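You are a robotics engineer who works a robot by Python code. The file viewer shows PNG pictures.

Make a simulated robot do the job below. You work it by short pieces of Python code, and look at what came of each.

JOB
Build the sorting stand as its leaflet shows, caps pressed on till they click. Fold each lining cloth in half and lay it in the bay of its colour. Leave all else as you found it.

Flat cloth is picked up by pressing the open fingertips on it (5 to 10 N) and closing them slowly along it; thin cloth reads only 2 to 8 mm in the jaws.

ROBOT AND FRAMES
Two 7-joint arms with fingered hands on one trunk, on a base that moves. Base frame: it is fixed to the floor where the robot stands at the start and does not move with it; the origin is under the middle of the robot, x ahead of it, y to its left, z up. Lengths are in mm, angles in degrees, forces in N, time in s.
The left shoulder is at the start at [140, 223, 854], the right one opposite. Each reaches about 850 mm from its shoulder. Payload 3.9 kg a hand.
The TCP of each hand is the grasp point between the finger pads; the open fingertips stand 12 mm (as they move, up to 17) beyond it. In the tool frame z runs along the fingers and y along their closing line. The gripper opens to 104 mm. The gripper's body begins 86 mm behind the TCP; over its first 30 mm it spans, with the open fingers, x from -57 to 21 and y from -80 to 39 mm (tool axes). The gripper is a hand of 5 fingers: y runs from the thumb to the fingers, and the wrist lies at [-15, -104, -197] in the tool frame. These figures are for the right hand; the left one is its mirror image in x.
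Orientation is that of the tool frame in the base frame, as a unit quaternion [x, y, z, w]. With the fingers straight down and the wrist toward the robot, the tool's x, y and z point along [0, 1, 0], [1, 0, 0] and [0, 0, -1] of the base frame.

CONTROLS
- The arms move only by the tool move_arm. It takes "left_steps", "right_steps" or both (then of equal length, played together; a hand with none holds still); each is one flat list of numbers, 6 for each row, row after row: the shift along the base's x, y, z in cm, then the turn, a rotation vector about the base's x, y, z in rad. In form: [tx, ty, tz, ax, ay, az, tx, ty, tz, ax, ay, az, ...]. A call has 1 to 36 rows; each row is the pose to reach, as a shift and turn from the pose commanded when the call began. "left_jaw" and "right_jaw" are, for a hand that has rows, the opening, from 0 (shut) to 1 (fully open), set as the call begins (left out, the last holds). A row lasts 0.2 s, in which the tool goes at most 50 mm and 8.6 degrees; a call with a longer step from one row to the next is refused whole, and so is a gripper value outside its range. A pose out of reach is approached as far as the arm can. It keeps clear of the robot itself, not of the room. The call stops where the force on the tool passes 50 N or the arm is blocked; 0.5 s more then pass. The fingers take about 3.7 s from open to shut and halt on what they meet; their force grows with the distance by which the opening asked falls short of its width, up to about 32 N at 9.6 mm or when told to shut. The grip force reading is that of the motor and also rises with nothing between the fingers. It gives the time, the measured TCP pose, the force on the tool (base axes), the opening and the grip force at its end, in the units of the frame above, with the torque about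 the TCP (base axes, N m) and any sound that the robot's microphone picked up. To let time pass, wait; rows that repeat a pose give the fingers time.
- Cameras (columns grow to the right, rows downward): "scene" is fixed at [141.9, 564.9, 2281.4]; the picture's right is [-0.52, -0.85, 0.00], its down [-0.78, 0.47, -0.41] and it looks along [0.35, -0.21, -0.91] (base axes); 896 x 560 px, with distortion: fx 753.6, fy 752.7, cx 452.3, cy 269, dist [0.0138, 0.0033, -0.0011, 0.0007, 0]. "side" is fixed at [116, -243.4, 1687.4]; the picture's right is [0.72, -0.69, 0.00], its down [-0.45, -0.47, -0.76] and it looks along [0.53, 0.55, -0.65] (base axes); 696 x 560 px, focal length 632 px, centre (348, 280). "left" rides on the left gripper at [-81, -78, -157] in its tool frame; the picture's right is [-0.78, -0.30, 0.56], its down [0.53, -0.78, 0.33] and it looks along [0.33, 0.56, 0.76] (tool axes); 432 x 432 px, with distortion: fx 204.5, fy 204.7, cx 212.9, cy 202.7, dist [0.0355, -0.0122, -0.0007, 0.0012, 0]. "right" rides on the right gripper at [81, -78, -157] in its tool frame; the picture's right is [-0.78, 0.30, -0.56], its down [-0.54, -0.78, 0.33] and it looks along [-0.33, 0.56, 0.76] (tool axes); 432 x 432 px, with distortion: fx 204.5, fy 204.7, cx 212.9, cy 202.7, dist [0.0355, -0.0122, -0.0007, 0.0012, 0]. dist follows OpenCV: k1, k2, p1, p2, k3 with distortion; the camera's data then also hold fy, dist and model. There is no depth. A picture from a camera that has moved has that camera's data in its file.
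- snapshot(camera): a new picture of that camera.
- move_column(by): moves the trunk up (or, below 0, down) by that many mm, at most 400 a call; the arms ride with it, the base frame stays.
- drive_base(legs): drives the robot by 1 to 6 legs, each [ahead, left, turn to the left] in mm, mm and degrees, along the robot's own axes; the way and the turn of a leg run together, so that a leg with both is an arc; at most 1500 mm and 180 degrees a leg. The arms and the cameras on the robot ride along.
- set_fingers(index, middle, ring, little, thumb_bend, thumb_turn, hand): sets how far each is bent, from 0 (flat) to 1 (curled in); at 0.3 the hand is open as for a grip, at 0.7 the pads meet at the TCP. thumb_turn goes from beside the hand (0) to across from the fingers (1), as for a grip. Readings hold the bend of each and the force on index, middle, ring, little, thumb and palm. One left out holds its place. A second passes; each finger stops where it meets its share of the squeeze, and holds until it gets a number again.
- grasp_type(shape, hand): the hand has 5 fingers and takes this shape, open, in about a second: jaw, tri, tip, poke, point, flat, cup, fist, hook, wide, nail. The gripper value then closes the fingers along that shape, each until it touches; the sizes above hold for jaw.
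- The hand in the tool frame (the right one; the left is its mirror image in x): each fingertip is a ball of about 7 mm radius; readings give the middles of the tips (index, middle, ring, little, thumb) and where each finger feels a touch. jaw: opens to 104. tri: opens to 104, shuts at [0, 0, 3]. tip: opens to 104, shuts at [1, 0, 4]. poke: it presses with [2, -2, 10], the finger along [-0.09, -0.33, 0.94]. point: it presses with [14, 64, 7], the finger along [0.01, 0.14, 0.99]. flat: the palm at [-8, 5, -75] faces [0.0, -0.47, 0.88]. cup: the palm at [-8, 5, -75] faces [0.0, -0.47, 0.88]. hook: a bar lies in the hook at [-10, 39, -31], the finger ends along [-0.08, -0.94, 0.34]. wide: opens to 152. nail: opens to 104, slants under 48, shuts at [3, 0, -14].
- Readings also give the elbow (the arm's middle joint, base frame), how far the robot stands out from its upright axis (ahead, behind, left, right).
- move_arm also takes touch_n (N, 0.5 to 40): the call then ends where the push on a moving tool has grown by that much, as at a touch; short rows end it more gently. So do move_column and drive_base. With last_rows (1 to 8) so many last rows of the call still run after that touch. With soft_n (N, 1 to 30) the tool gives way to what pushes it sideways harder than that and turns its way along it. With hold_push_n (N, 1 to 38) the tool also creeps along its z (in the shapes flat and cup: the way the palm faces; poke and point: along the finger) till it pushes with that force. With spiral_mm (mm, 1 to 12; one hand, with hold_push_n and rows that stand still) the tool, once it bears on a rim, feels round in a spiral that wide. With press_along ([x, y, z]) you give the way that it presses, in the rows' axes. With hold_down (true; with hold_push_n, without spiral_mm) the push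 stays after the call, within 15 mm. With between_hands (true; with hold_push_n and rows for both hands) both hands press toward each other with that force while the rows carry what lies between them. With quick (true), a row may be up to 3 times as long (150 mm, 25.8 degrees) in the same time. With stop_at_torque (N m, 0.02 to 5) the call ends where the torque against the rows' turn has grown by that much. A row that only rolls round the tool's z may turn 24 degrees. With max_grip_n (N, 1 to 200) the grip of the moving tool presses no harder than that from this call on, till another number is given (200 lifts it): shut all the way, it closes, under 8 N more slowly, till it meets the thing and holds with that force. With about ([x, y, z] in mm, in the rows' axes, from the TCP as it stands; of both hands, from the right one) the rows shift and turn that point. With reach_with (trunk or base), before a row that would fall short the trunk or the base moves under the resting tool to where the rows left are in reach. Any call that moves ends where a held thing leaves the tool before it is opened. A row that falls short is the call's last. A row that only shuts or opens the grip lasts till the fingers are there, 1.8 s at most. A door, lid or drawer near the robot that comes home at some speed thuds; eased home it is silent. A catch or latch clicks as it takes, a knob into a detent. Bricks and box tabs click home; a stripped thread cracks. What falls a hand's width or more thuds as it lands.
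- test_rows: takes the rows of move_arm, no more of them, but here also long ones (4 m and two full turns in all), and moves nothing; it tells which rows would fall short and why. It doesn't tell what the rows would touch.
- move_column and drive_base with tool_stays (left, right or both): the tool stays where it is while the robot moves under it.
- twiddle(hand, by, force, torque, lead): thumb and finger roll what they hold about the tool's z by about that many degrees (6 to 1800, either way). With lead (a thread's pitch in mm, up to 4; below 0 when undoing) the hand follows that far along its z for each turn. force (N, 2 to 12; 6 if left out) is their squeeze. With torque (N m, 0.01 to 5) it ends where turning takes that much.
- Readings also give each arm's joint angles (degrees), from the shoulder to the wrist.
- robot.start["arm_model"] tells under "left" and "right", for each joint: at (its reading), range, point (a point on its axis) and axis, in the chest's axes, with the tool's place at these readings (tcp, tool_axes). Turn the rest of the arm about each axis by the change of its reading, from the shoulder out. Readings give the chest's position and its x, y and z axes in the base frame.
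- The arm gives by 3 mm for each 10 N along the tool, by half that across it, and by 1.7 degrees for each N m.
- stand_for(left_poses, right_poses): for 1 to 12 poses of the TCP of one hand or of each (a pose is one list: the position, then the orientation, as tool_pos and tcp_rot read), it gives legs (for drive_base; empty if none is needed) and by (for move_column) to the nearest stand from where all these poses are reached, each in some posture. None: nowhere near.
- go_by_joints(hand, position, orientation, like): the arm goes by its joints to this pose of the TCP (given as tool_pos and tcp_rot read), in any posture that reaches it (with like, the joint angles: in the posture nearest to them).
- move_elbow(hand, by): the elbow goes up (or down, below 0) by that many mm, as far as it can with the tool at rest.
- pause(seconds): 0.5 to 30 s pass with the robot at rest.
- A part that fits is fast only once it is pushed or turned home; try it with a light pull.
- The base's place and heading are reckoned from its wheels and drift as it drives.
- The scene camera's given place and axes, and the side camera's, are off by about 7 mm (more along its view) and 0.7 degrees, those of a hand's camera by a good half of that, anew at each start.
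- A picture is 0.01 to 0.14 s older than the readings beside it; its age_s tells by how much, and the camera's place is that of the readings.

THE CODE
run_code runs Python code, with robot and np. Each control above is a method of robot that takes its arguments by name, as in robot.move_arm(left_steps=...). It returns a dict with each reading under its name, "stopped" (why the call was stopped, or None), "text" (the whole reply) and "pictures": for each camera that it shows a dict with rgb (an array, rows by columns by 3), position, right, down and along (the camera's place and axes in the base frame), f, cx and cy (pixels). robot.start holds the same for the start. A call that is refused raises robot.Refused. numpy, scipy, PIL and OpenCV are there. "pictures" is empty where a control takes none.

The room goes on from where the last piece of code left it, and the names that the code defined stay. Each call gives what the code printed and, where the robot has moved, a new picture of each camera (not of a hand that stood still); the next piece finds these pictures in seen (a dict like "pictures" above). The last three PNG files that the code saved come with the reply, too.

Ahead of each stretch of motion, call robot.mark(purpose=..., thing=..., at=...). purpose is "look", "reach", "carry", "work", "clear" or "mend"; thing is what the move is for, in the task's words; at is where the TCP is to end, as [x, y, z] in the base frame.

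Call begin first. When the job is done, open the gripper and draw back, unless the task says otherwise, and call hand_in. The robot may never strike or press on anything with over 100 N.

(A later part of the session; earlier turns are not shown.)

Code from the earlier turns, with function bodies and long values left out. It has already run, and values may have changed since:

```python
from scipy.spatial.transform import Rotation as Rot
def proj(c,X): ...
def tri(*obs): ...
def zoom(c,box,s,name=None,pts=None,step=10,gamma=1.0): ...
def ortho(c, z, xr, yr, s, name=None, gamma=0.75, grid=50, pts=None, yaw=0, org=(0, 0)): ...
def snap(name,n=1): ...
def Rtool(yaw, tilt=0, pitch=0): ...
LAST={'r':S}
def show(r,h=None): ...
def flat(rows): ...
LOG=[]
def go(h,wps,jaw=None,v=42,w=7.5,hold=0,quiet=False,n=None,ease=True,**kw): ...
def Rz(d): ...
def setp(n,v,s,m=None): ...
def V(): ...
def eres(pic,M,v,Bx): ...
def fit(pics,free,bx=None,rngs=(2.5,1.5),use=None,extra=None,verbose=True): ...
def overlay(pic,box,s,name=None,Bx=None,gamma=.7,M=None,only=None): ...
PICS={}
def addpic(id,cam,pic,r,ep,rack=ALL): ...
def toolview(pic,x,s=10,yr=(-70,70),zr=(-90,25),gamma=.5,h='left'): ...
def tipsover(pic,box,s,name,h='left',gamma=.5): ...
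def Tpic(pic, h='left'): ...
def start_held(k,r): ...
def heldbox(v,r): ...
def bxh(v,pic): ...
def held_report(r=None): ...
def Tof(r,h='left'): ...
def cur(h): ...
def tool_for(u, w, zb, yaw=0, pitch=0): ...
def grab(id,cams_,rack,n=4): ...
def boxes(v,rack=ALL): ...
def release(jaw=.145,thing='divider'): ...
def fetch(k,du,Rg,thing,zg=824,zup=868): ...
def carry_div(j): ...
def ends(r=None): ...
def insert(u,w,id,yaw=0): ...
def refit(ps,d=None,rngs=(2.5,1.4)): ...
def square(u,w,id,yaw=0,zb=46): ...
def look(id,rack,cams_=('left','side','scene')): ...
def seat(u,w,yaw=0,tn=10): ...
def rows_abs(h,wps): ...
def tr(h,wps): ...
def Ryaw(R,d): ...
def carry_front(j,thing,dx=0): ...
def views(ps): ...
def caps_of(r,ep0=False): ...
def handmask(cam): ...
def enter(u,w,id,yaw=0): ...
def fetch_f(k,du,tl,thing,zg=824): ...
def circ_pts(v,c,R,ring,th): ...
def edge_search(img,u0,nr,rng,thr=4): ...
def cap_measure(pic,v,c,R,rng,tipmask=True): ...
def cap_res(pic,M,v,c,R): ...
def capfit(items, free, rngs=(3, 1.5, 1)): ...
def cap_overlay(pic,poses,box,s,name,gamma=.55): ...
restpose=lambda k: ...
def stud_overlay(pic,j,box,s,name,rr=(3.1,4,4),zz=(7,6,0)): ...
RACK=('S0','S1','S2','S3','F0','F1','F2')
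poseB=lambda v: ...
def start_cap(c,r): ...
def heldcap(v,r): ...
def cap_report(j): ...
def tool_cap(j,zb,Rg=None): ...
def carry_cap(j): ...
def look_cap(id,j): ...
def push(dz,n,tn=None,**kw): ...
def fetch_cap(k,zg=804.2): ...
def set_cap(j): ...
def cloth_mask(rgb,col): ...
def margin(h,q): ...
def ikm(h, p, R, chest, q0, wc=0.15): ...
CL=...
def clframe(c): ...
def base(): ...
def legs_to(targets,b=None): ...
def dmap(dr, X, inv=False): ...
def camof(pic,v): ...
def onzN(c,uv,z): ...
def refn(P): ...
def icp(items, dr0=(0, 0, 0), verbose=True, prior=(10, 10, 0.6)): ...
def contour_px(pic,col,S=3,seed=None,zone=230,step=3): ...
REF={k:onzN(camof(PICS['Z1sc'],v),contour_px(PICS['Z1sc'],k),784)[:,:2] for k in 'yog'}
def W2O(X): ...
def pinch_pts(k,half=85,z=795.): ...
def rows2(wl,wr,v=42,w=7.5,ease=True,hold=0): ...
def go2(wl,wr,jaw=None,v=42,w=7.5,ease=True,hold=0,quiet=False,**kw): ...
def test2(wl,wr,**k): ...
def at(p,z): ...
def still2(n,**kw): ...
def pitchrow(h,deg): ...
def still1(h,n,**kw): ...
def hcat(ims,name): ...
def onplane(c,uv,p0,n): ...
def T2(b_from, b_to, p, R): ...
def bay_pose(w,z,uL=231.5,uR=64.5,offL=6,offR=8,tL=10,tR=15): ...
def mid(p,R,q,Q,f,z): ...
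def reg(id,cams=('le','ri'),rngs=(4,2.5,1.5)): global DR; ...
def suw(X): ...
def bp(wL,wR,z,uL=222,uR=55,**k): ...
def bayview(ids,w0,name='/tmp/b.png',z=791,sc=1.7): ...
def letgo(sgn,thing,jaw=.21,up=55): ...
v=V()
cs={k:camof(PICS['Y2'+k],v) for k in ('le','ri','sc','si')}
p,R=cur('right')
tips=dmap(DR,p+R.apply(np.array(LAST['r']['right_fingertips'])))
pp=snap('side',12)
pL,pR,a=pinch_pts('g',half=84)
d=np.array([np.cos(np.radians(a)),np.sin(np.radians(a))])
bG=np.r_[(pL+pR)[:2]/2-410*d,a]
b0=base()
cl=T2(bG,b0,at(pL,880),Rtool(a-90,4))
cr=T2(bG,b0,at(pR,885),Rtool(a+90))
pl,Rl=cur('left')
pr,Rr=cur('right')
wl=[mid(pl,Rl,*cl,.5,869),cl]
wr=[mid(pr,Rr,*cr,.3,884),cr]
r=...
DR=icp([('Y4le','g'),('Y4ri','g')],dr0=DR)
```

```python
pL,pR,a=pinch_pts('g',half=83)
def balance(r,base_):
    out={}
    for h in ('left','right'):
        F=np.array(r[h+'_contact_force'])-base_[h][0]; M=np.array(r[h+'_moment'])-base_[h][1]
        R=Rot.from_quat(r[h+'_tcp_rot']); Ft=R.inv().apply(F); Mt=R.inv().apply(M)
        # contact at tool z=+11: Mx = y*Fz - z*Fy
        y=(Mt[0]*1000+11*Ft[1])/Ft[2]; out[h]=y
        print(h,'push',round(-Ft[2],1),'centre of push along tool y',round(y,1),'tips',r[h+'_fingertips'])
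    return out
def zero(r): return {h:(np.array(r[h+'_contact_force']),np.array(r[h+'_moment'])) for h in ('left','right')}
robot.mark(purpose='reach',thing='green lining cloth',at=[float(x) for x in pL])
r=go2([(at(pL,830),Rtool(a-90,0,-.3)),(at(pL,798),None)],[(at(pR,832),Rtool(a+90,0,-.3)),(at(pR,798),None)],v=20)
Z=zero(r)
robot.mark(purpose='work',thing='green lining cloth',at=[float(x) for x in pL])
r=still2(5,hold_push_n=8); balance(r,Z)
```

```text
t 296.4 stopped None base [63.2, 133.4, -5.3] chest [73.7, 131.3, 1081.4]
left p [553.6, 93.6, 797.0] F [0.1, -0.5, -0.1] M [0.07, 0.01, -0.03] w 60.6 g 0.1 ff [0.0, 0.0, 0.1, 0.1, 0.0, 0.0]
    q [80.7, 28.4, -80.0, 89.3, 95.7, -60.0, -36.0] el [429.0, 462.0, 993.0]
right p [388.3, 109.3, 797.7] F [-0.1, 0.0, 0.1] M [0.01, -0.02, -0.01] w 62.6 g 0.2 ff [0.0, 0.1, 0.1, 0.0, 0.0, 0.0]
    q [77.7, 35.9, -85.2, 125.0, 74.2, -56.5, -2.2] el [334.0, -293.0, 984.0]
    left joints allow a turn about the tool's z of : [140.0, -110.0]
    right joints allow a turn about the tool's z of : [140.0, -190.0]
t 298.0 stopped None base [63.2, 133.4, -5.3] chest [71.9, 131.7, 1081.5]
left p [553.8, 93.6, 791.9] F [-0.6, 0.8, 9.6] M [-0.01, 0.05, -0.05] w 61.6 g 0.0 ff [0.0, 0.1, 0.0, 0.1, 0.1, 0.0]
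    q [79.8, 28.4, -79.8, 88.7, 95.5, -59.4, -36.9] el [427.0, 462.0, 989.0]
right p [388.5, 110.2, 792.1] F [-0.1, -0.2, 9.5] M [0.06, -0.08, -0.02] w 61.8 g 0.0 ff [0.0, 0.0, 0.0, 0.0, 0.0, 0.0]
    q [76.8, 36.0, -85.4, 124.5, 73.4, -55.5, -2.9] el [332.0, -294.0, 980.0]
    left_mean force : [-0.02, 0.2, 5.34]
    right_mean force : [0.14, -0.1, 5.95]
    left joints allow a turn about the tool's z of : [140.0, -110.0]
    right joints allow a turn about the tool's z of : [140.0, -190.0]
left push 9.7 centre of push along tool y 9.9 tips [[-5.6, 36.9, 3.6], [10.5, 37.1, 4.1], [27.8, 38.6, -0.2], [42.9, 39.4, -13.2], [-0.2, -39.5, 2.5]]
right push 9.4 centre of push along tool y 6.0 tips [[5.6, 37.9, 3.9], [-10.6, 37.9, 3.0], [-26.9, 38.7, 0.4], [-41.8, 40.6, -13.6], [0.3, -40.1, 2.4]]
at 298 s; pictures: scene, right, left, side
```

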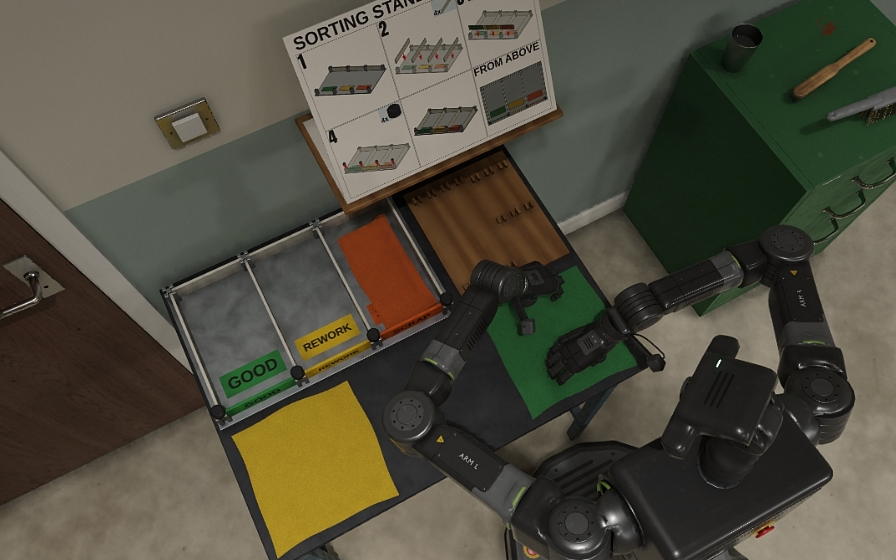

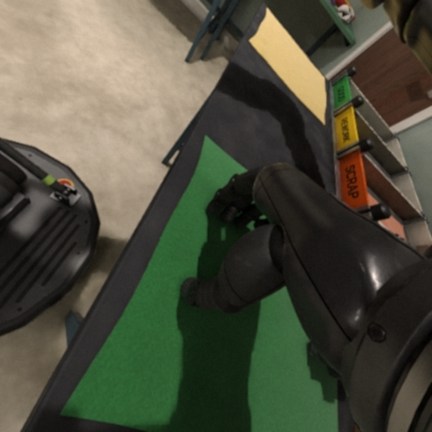

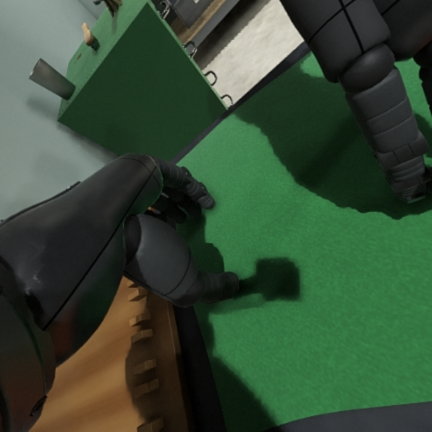

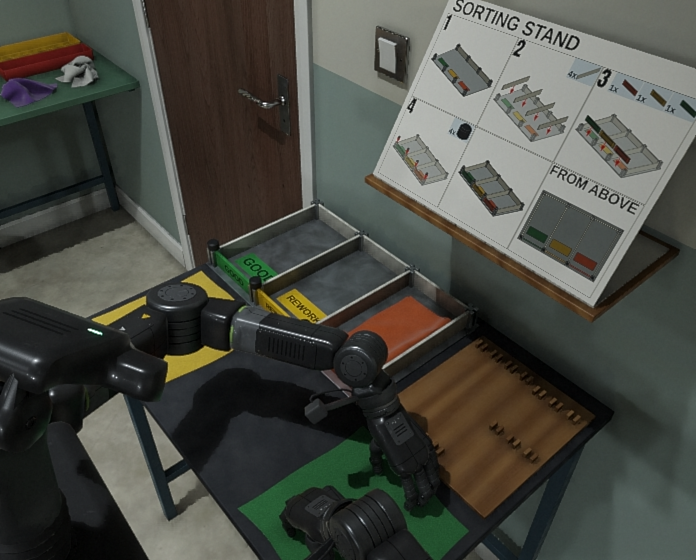

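```python
r=still2(12,left_jaw=0,right_jaw=0,hold_push_n=8,max_grip_n=15); balance(r,Z)
def pinchview(id,k):
    grab(id,['left','right','scene','side'],RACK); setp('dr_'+id,DR.copy(),[8,8,.5])
    for c in ('le','ri'): PICS[id+c]['dr']='dr_'+id
    v=V(); C=clframe(CL[k])[0]
    hcat([zoom(PICS[id+'le']['pic'],(150,150,330,330),4,None,step=20,gamma=.6),zoom(PICS[id+'ri']['pic'],(120,160,300,340),4,None,step=20,gamma=.6)],'/tmp/a.png')
    hcat([ortho(camof(PICS[id+c],v),784,(C[0]-160,C[0]+160),(C[1]-165,C[1]+165),1.5,None,pts=REF[k][::6],gamma=.6) for c in ('le','ri','sc')],'/tmp/b.png')
    for h in ('left','right'):
        p,R=cur(h); t=np.array(LAST['r'][h+'_fingertips']); print(h,'nip',dmap(DR,p+R.apply((t[0]+t[1]+2*t[4])/4)))
pinchview('Y5','g')
```

```text
t 302.5 stopped None base [63.3, 133.4, -5.3] chest [72.6, 131.5, 1081.5]
left p [554.4, 92.7, 791.6] F [0.4, -0.2, 7.7] M [0.05, 0.01, -0.03] w 0.0 g 15.4 ff [0.0, 0.0, 0.0, 0.0, 0.0, 0.0]
    q [79.8, 28.2, -79.7, 88.4, 95.6, -59.6, -36.9] el [428.0, 461.0, 988.0]
right p [389.0, 111.3, 792.8] F [1.7, 1.1, 9.2] M [0.04, -0.01, 0.01] w 3.5 g 15.0 ff [0.0, 0.0, 0.0, 0.1, 0.0, 0.0]
    q [76.7, 35.9, -85.2, 124.5, 73.4, -55.5, -2.9] el [333.0, -293.0, 979.0]
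    left_mean force : [0.47, -1.71, 7.78]
    right_mean force : [0.6, 1.7, 7.85]
    left joints allow a turn about the tool's z of : [140.0, -110.0]
    right joints allow a turn about the tool's z of : [140.0, -190.0]
left push 7.8 centre of push along tool y 2.9 tips [[-8.3, -2.2, 3.8], [11.1, 5.0, 3.2], [27.3, 0.1, 1.1], [42.8, 1.0, -12.5], [0.2, -4.4, 0.5]]
right push 9.1 centre of push along tool y 1.5 tips [[6.2, 6.9, 5.0], [-10.8, 9.1, 2.2], [-27.9, 5.5, 0.0], [-42.8, 5.7, -12.2], [-0.4, -5.2, 1.5]]
left nip [552.52  94.48 789.59]
right nip [387.66 112.97 790.27]
at 303 s; pictures: scene, right, left, side, a.png, b.png
```

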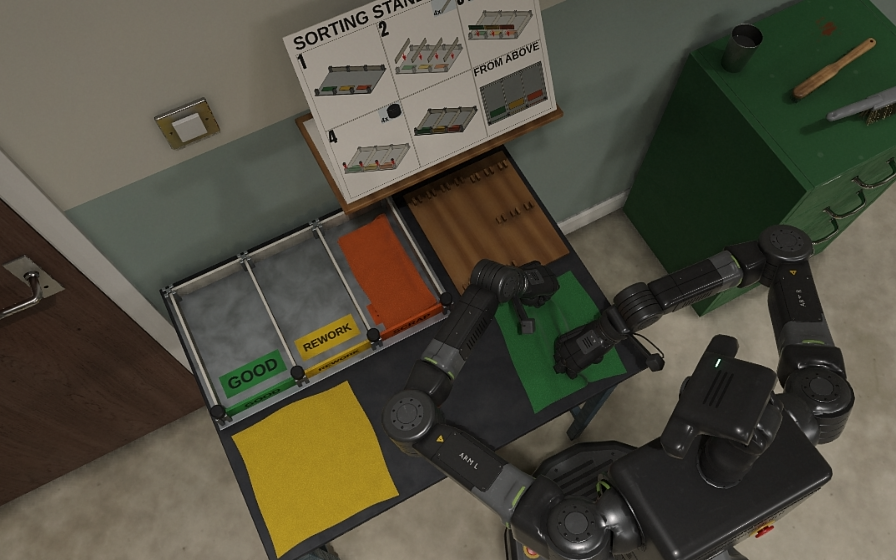

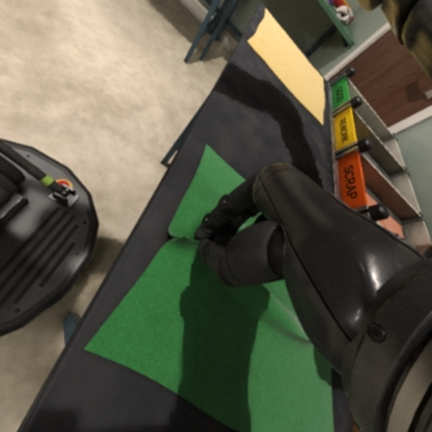

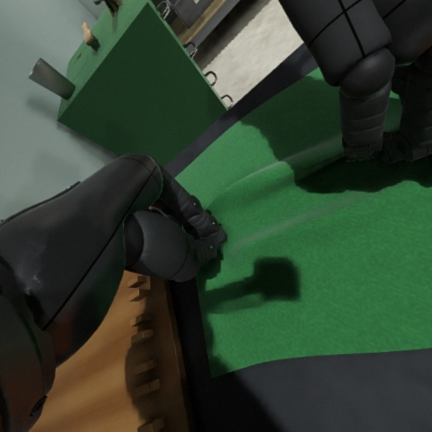

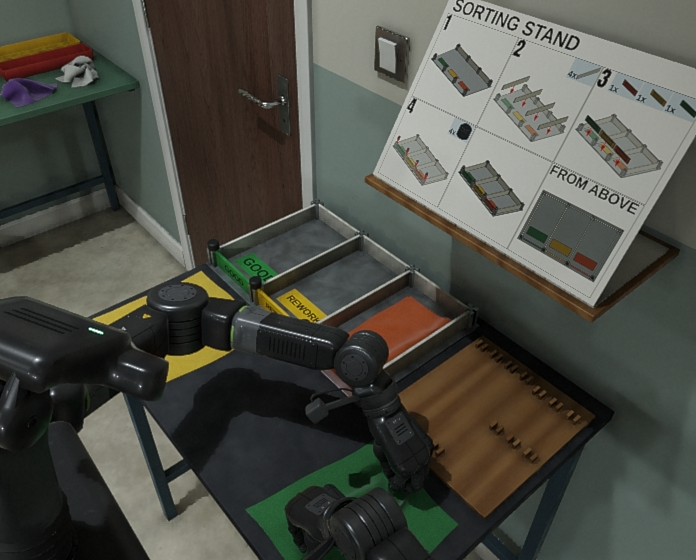

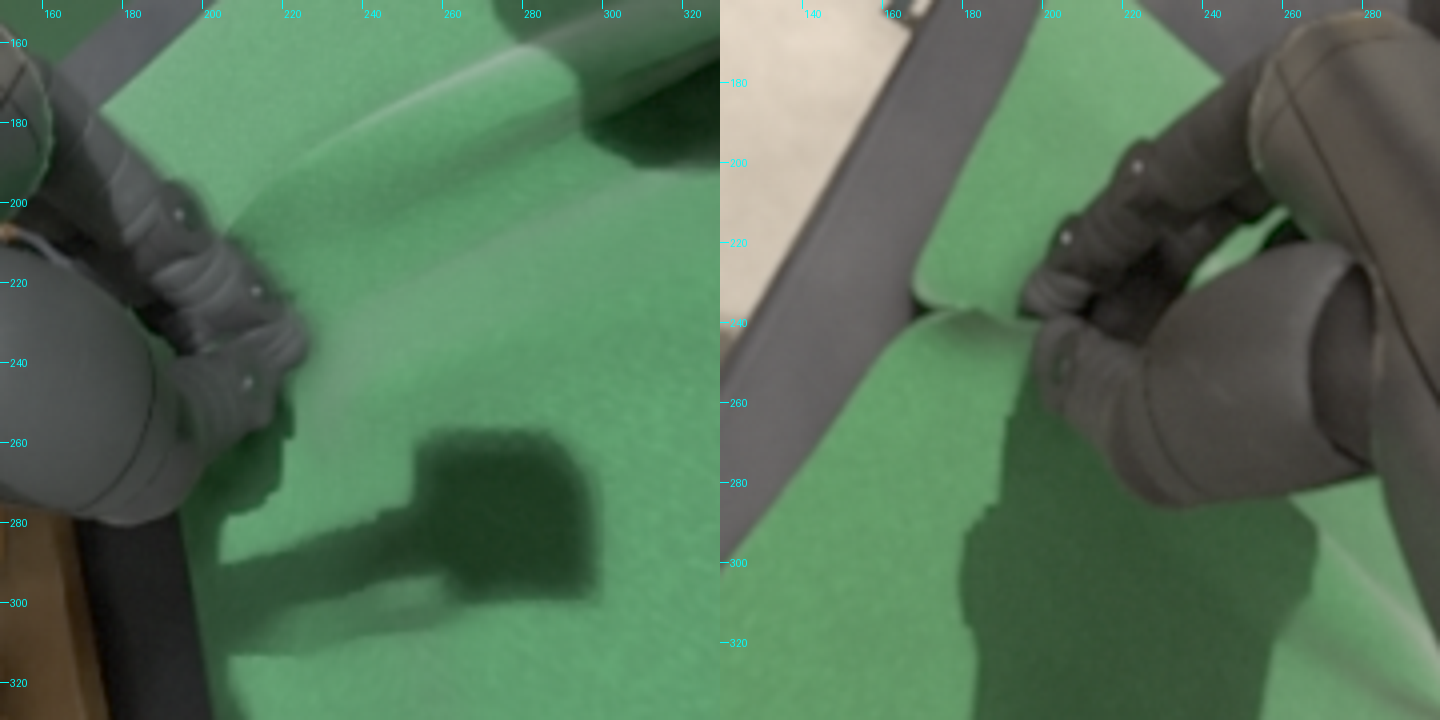

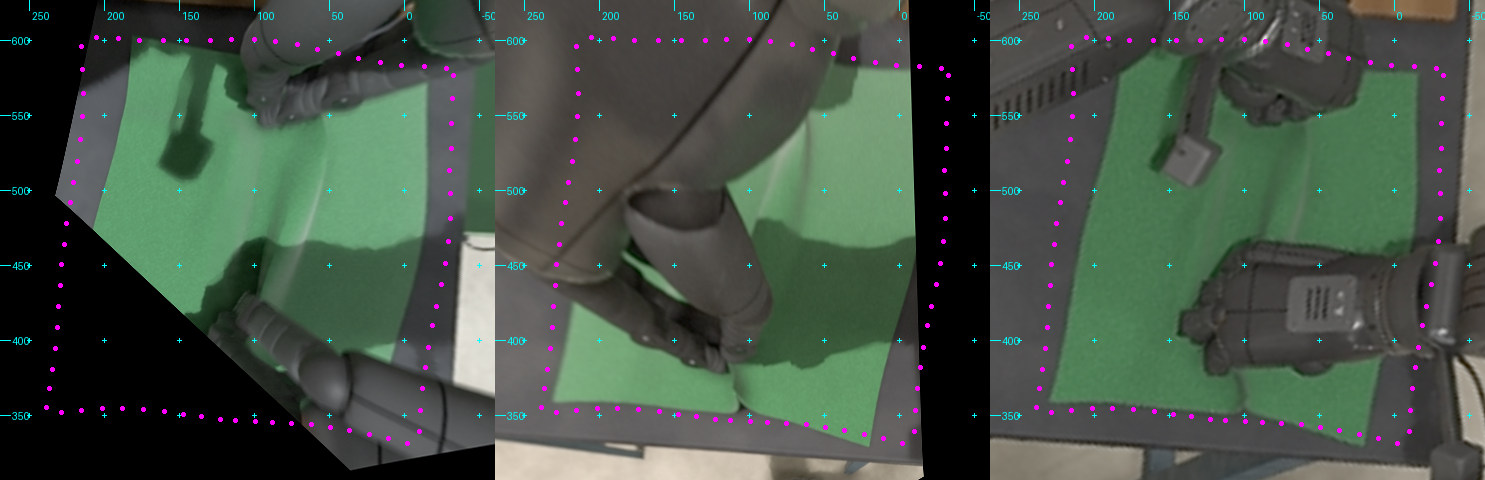

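```python
zs=np.array([4,10,18,26,33,38.]); A=np.zeros((len(zs),6)); A[:,2]=zs/10
r=robot.move_arm(left_steps=flat(A),right_steps=flat(A)); LOG.append(r); show(r); print(r['left_fingertips'],r['right_fingertips'])
pinchview('Y6','g')
```

```text
t 304.4 stopped stopped in row 6 (right hand): the held thing left the tool; the commanded pose is now the measured one base [63.2, 133.3, -5.3] chest [73.6, 131.3, 1081.4]
left p [553.6, 94.4, 821.4] F [0.5, -0.6, -0.2] M [0.08, 0.07, -0.06] w 0.0 g 15.5 ff [0.1, 0.1, 0.0, 0.0, 0.0, 0.0]
    q [82.3, 28.7, -78.1, 90.1, 96.8, -62.6, -34.7] el [430.0, 463.0, 1002.0]
right p [388.4, 109.4, 822.9] F [-0.2, -0.1, 0.0] M [0.05, -0.03, -0.02] w 1.3 g 14.9 ff [0.1, 0.0, 0.0, 0.0, 0.0, 0.0]
    q [80.0, 35.9, -82.7, 126.2, 77.4, -58.5, -1.3] el [338.0, -294.0, 995.0]
    left joints allow a turn about the tool's z of : [140.0, -110.0]
    right joints allow a turn about the tool's z of : [140.0, -190.0]
    stopped in row 6 (right hand) : the held thing left the tool; the commanded pose is now the measured one
[[-5.6, -1.7, 2.2], [11.1, 5.2, 5.2], [27.3, 0.1, 1.1], [42.8, 1.0, -12.5], [2.8, -4.8, 0.8]] [[4.9, 3.0, 4.3], [-11.2, 8.5, 2.6], [-26.2, 0.9, 0.0], [-43.1, 3.2, -11.8], [-2.6, 0.3, 0.2]]
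left nip [553.68  96.03 819.14]
right nip [388.73 112.52 821.09]
at 305 s; pictures: scene, right, left, side, a.png, b.png
```

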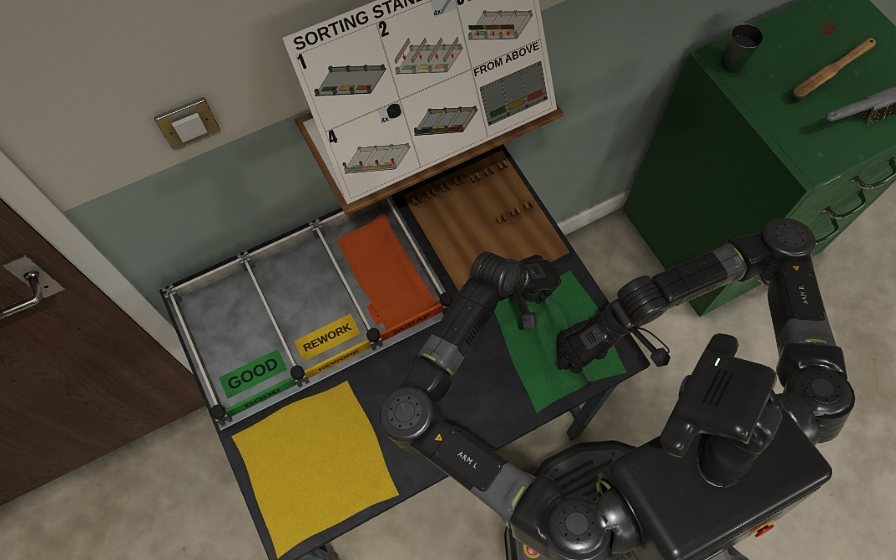

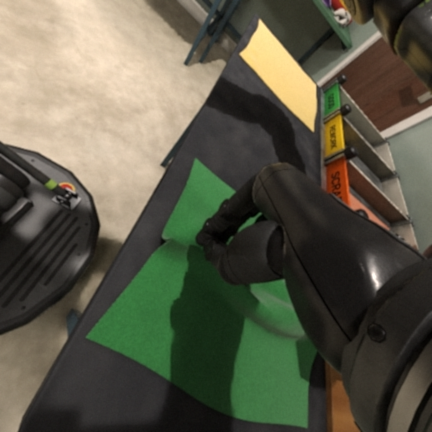

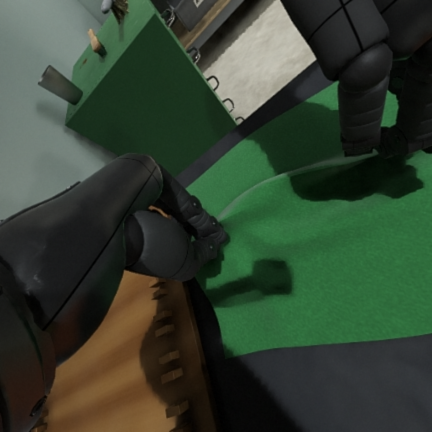

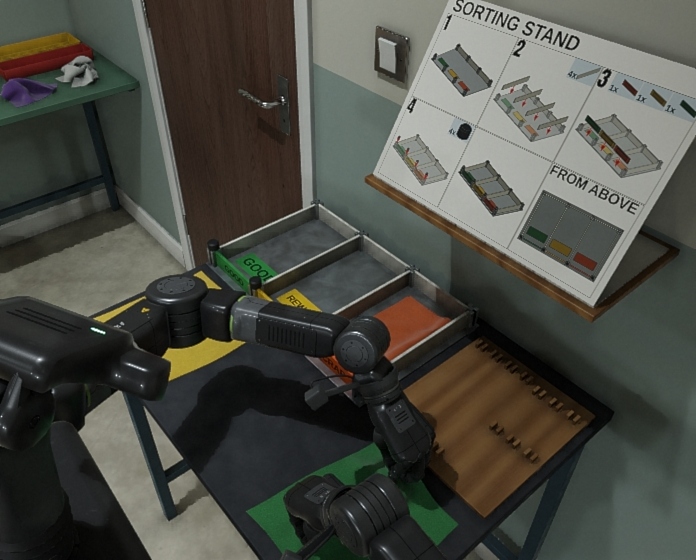

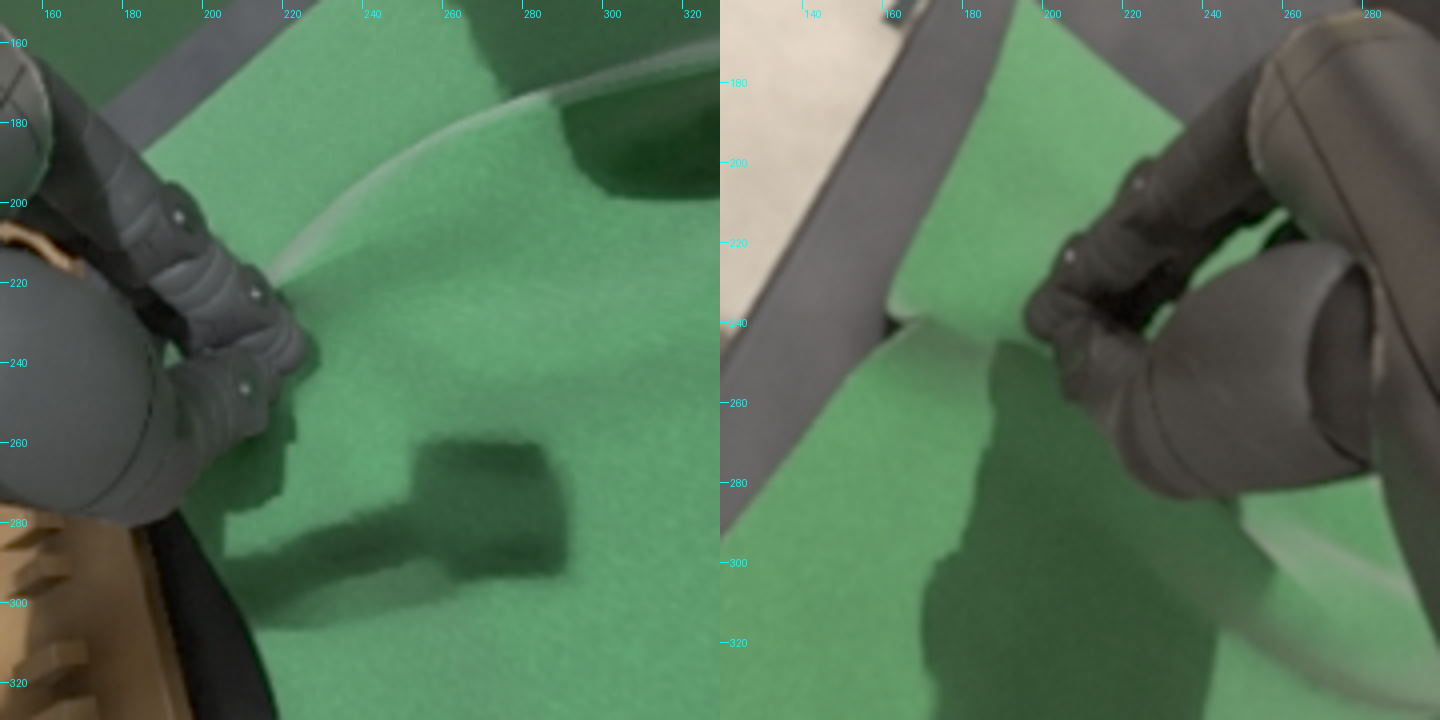

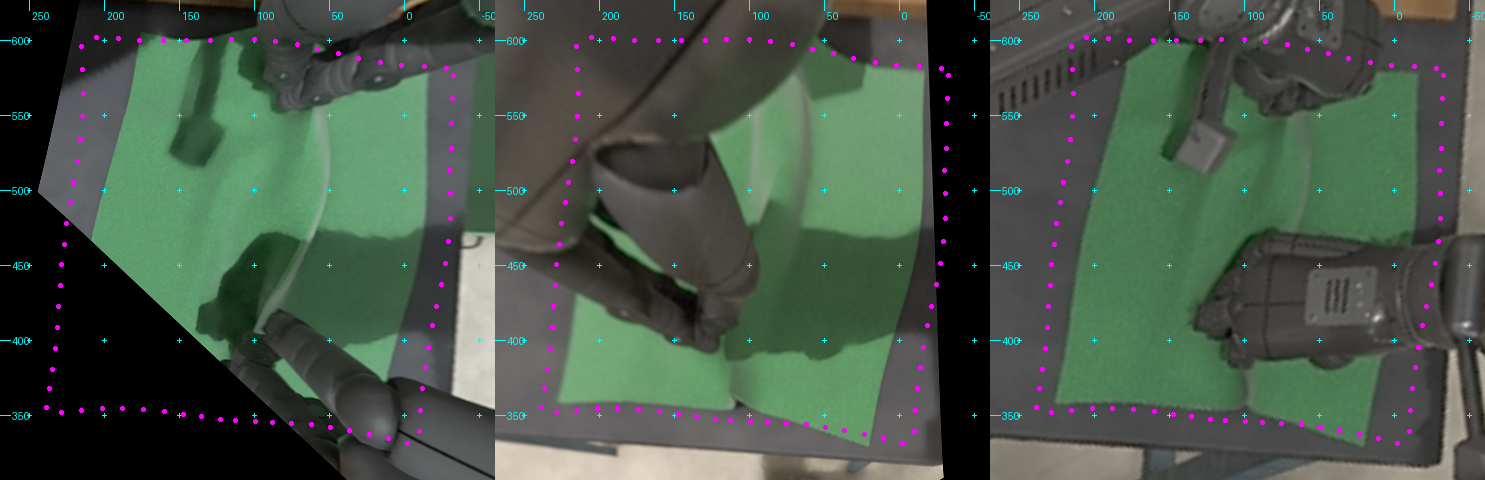

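```python
pp=snap('side',10); pl_=snap('left',10); pr_=snap('right',10)
def enh(p,box,s,lo=1,hi=99.5):
    g=np.asarray(p['rgb'])[box[1]:box[3],box[0]:box[2]].astype(float); m=cloth_mask(g,'g'); a_,b_=np.percentile(g[...,1][m],[lo,hi])
    q=dict(rgb=np.clip((np.asarray(p['rgb'])-a_*.6)/(b_-a_*.6)*255,0,255)); return zoom(q,box,s,None,step=20,gamma=.9)
enh(pp,(330,420,480,540),7).save('/tmp/a.png')
hcat([enh(pl_,(150,60,432,380),2.6),enh(pr_,(70,140,340,432),2.8)],'/tmp/b.png')
```

```text
at 305 s; pictures: a.png, b.png
```

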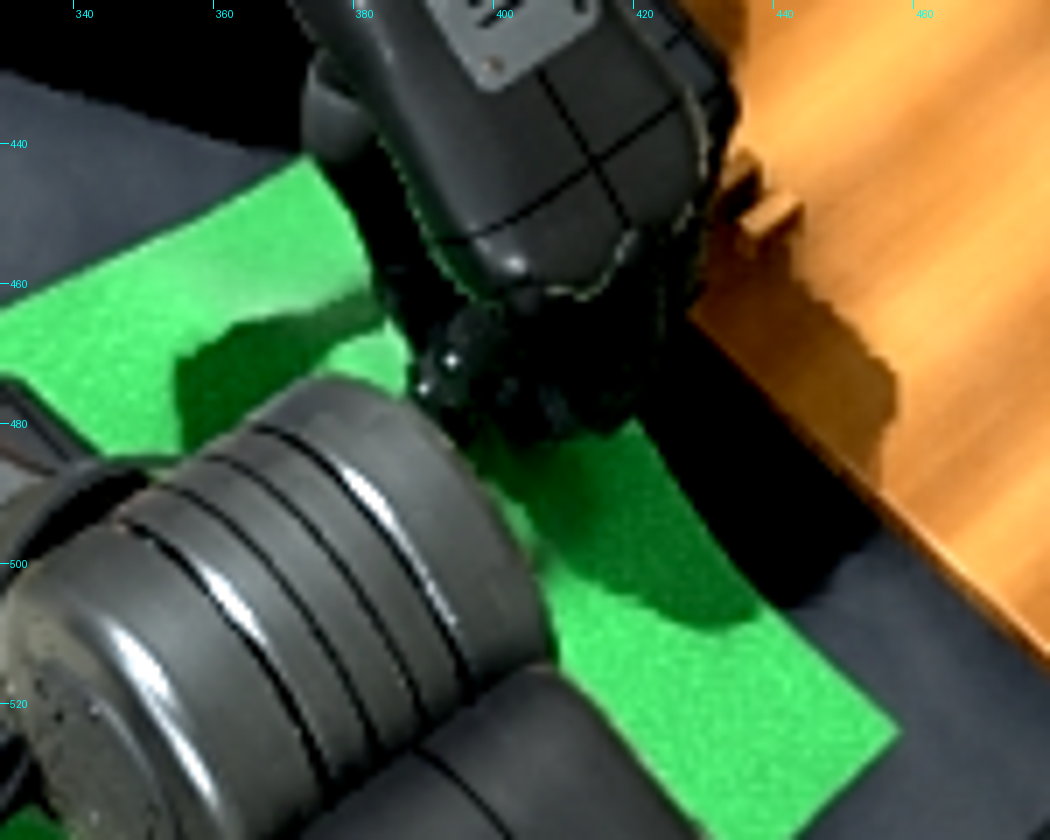

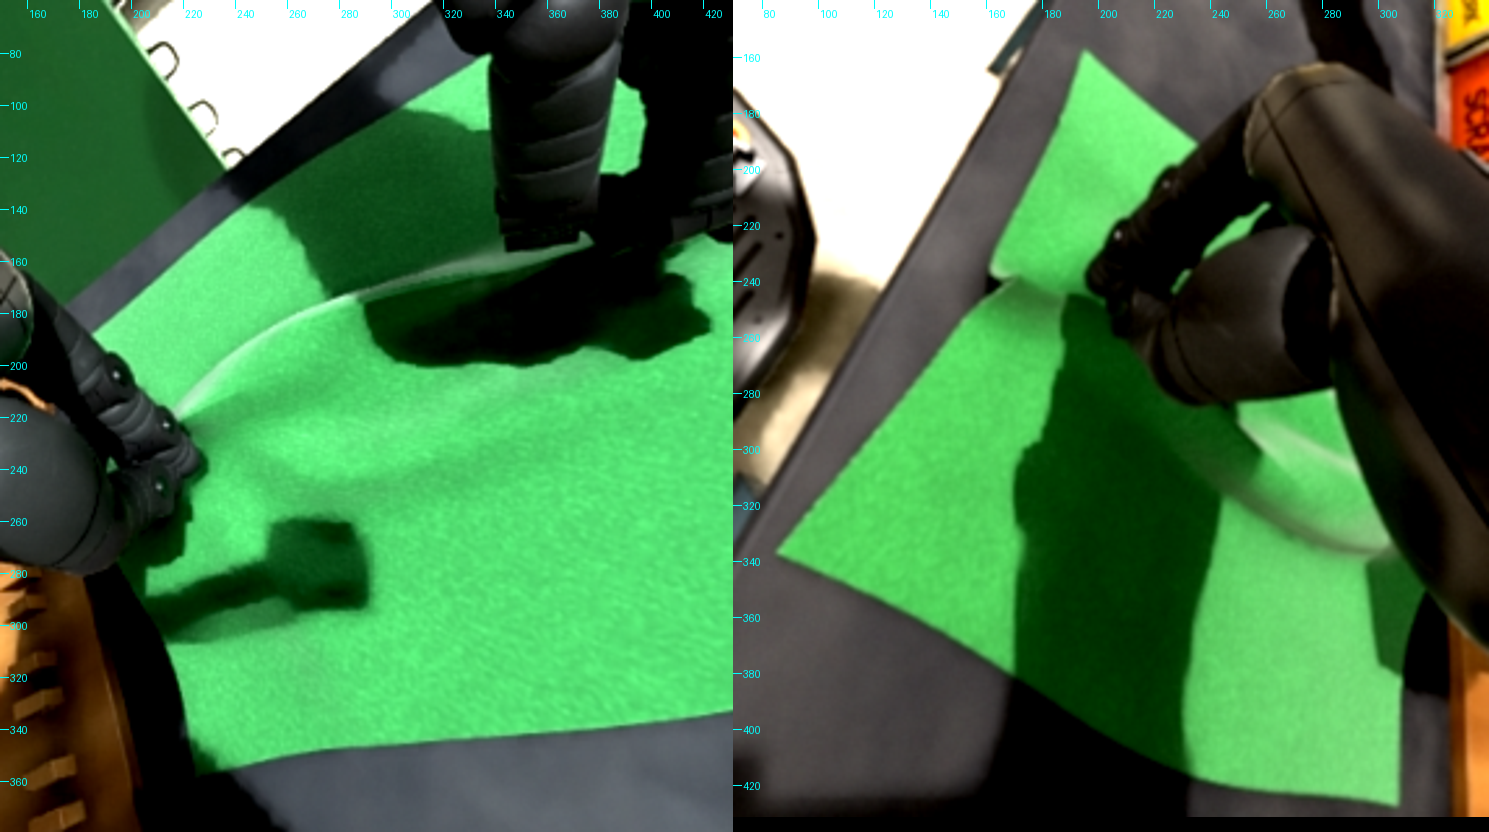

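```python
tg=W2O(np.array([387.,117.5,798.]))
robot.mark(purpose='mend',thing='green lining cloth',at=[float(x) for x in tg])
p,R=cur('right')
r=go('right',[(at(tg,820),Rtool(a+90,0,-.2)),(at(tg,812),None),(tg,None)],jaw=.535,n=11,ease=False)
print(r['right_fingertips']); Z['right']=zero(r)['right']
r=still1('right',4,hold_push_n=8); balance(r,Z)
```

```text
t 307.4 stopped None base [63.2, 133.4, -5.3] chest [73.7, 131.4, 1081.4]
right p [389.5, 117.3, 798.2] F [-0.1, 0.3, 0.2] M [-0.02, -0.02, -0.01] w 55.7 g 0.1 ff [0.0, 0.0, 0.0, 0.0, 0.0, 0.0]
    q [77.2, 34.4, -84.5, 124.4, 73.5, -57.0, -1.6] el [338.0, -287.0, 980.0]
    right joints allow a turn about the tool's z of : [140.0, -190.0]
[[6.8, 35.0, 4.3], [-10.6, 34.4, 3.8], [-26.4, 35.2, 1.0], [-43.6, 39.0, -12.2], [0.5, -36.3, 3.0]]
t 308.8 stopped None base [63.2, 133.4, -5.3] chest [73.1, 131.4, 1081.4]
right p [390.3, 118.0, 791.9] F [0.1, -0.4, 9.6] M [-0.01, -0.07, -0.06] w 55.8 g 0.0 ff [0.1, 0.1, 0.1, 0.1, 0.0, 0.1]
    q [76.4, 34.3, -85.0, 123.8, 72.7, -56.4, -2.1] el [337.0, -286.0, 976.0]
    left_mean force : [0.33, -0.65, -0.21]
    right_mean force : [0.06, -0.42, 5.13]
    right joints allow a turn about the tool's z of : [140.0, -190.0]
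left push -0.1 centre of push along tool y 274.1 tips [[-5.6, -1.7, 2.2], [11.1, 5.2, 5.2], [27.3, 0.1, 1.1], [42.8, 1.0, -12.5], [2.8, -4.8, 0.8]]
right push 9.4 centre of push along tool y 2.3 tips [[6.7, 35.3, 4.6], [-10.6, 34.4, 3.8], [-26.4, 35.2, 1.0], [-43.6, 39.0, -12.2], [0.5, -37.2, 3.4]]
at 309 s; pictures: scene, right, side
```

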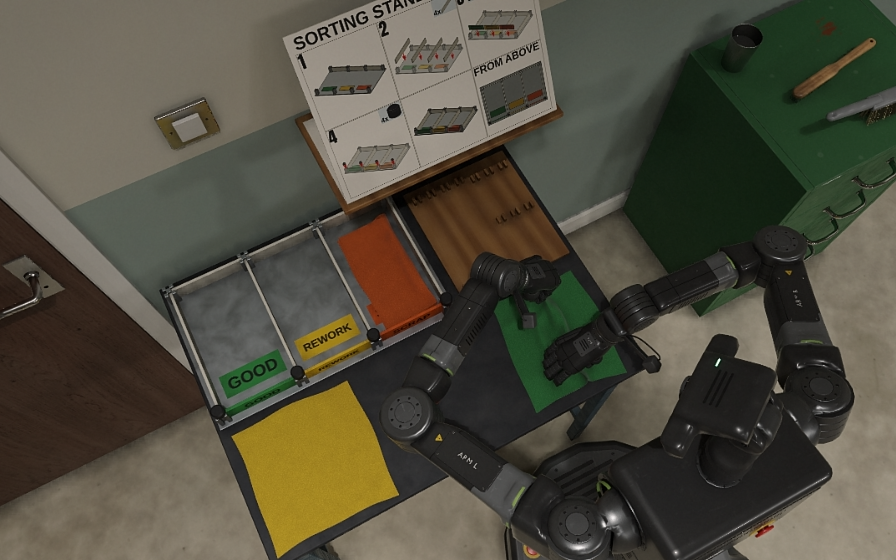

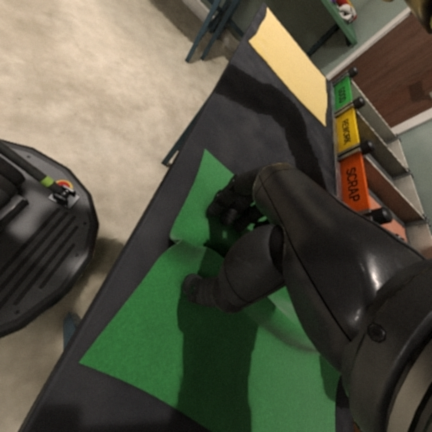

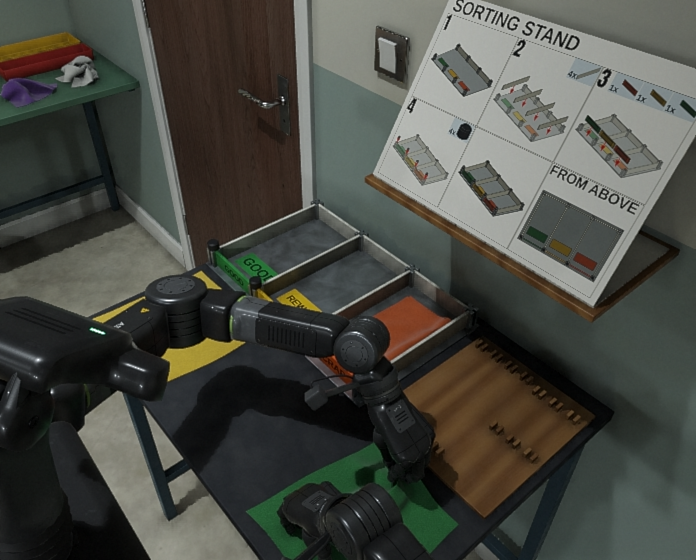

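```python
r=still1('right',11,hold_push_n=7,right_jaw=0); print(r['right_fingertips'])
pinchview('Y7','g')
```

```text
t 312.5 stopped None base [63.2, 133.3, -5.3] chest [73.3, 131.5, 1081.4]
right p [390.8, 118.3, 792.8] F [1.9, 1.1, 9.3] M [0.09, -0.05, -0.08] w 2.9 g 15.0 ff [0.1, 0.0, 0.0, 0.0, 0.1, 0.0]
    q [76.3, 34.4, -84.8, 123.8, 72.8, -56.3, -2.2] el [337.0, -286.0, 976.0]
    left_mean force : [0.32, -0.67, -0.42]
    right_mean force : [0.59, 1.56, 7.17]
    right joints allow a turn about the tool's z of : [140.0, -190.0]
[[6.8, 4.9, 5.3], [-10.1, 6.3, 2.1], [-27.0, 1.5, 1.3], [-42.1, 2.6, -12.7], [0.0, -6.6, 0.8]]
left nip [553.78  96.33 819.03]
right nip [388.76 118.12 790.54]
at 313 s; pictures: scene, right, side, a.png, b.png
```

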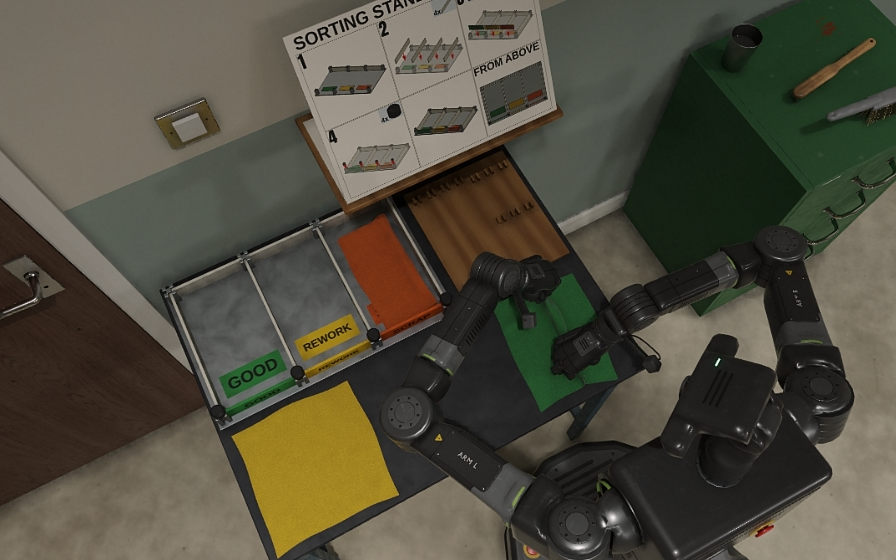

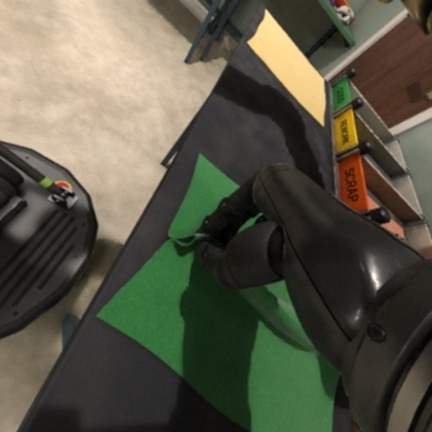

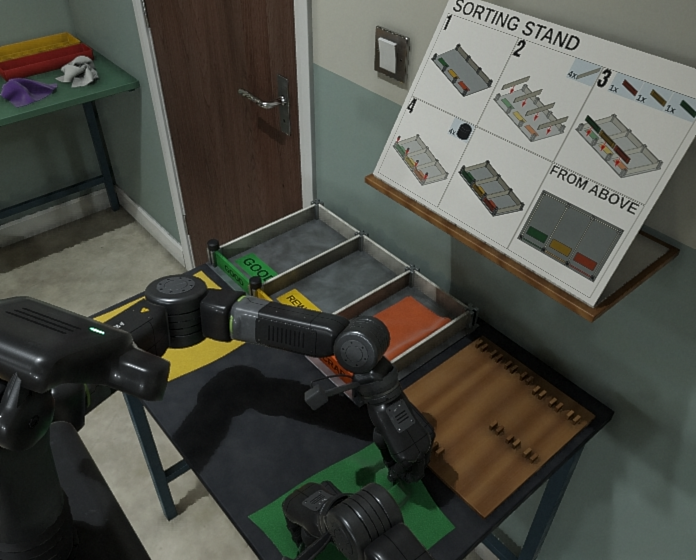

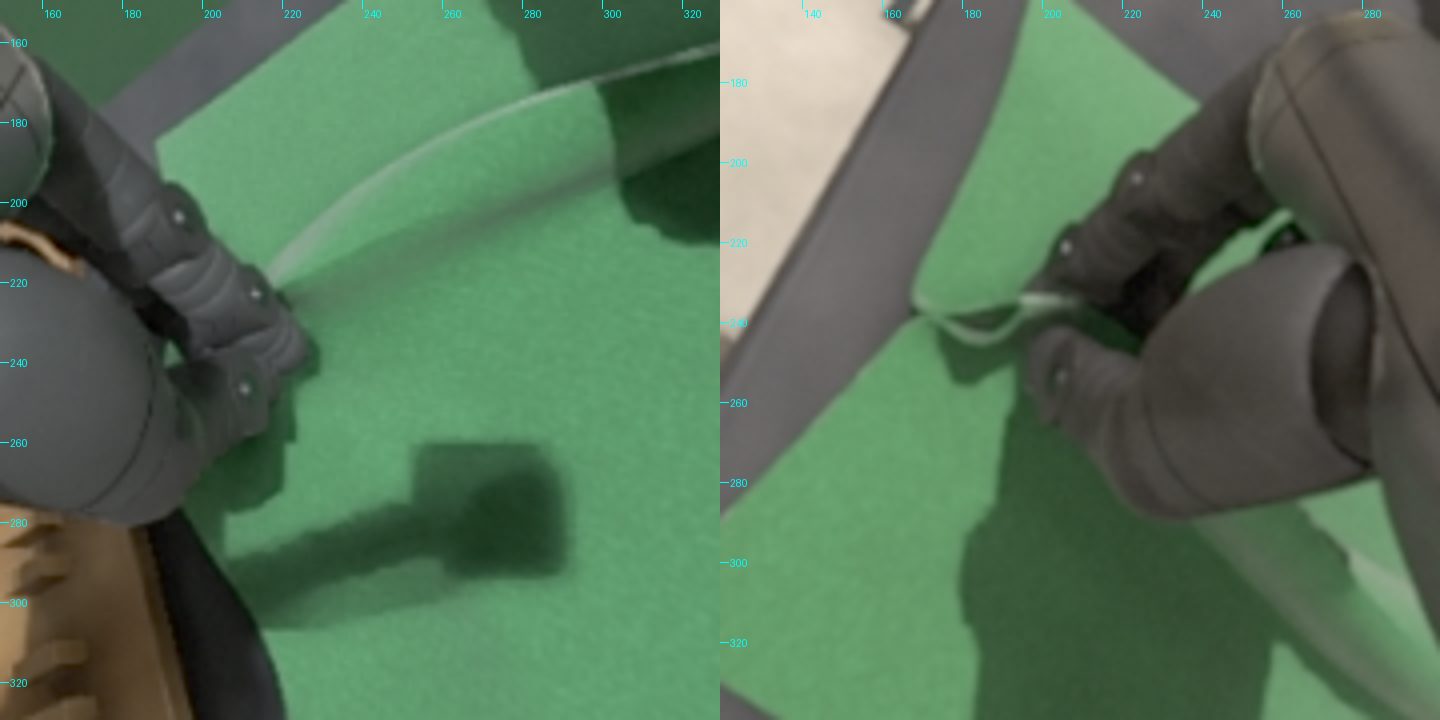

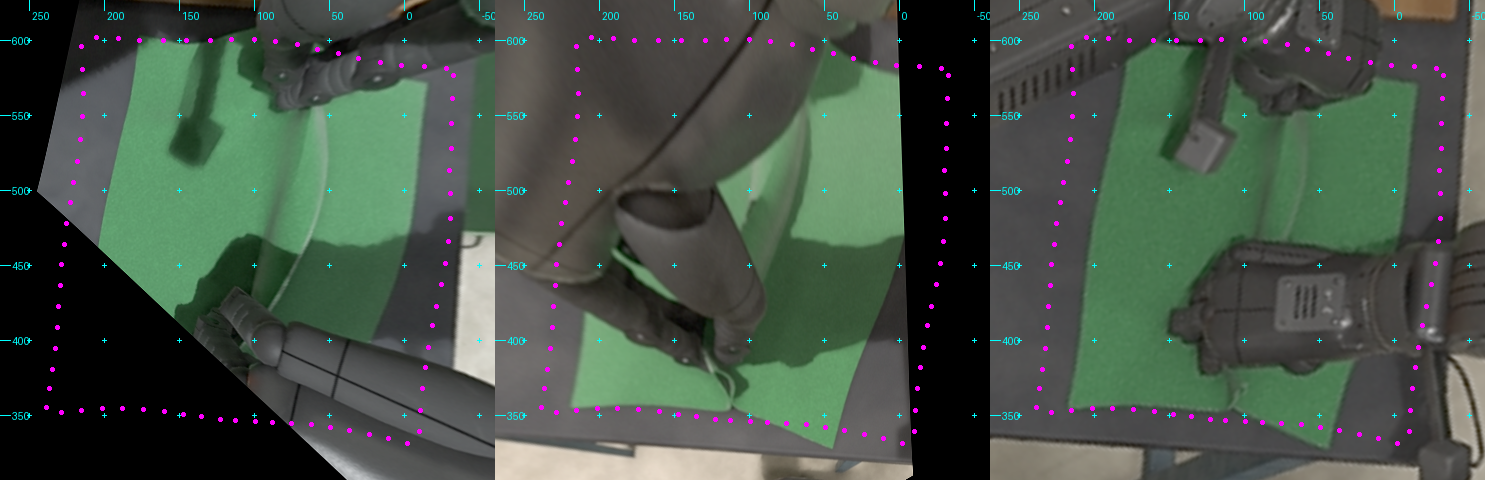

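```python
robot.mark(purpose='work',thing='green lining cloth',at=[float(x) for x in at(cur('left')[0],945)])
zs=np.array([4,11,20,30,41,52,62,68.]); B=np.zeros((len(zs),6)); B[:,2]=zs/10; A=np.zeros_like(B); A[:,2]=np.maximum(0,zs-31)/10
r=robot.move_arm(left_steps=flat(A),right_steps=flat(B)); LOG.append(r); show(r); print(r['left_fingertips'],r['right_fingertips'])
pinchview('Y8','g')
```

```text
t 314.6 stopped None base [63.2, 133.4, -5.3] chest [73.8, 131.3, 1081.4]
left p [553.9, 93.7, 859.0] F [0.3, -0.7, -0.3] M [0.06, 0.05, -0.05] w 0.0 g 15.0 ff [0.0, 0.0, 0.0, 0.1, 0.1, 0.0]
    q [85.4, 28.6, -76.0, 90.8, 98.6, -65.9, -32.6] el [434.0, 462.0, 1018.0]
right p [389.8, 117.8, 857.7] F [-0.1, -0.2, -0.3] M [0.07, -0.01, -0.02] w 1.8 g 15.4 ff [0.0, 0.0, 0.0, 0.1, 0.0, 0.0]
    q [83.2, 33.8, -79.0, 126.3, 81.3, -62.0, 0.9] el [349.0, -285.0, 1010.0]
    left joints allow a turn about the tool's z of : [140.0, -110.0]
    right joints allow a turn about the tool's z of : [140.0, -190.0]
[[-5.6, -1.7, 2.2], [11.1, 5.2, 5.2], [27.3, 0.1, 1.1], [42.8, 1.0, -12.5], [2.8, -4.8, 0.8]] [[8.2, 3.7, 3.8], [-10.1, 6.3, 2.1], [-27.2, -0.3, 1.2], [-42.5, 2.5, -12.2], [-0.9, -5.9, 1.3]]
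left nip [553.98  95.33 856.73]
right nip [387.86 117.65 855.57]
at 315 s; pictures: scene, right, left, side, a.png, b.png
```

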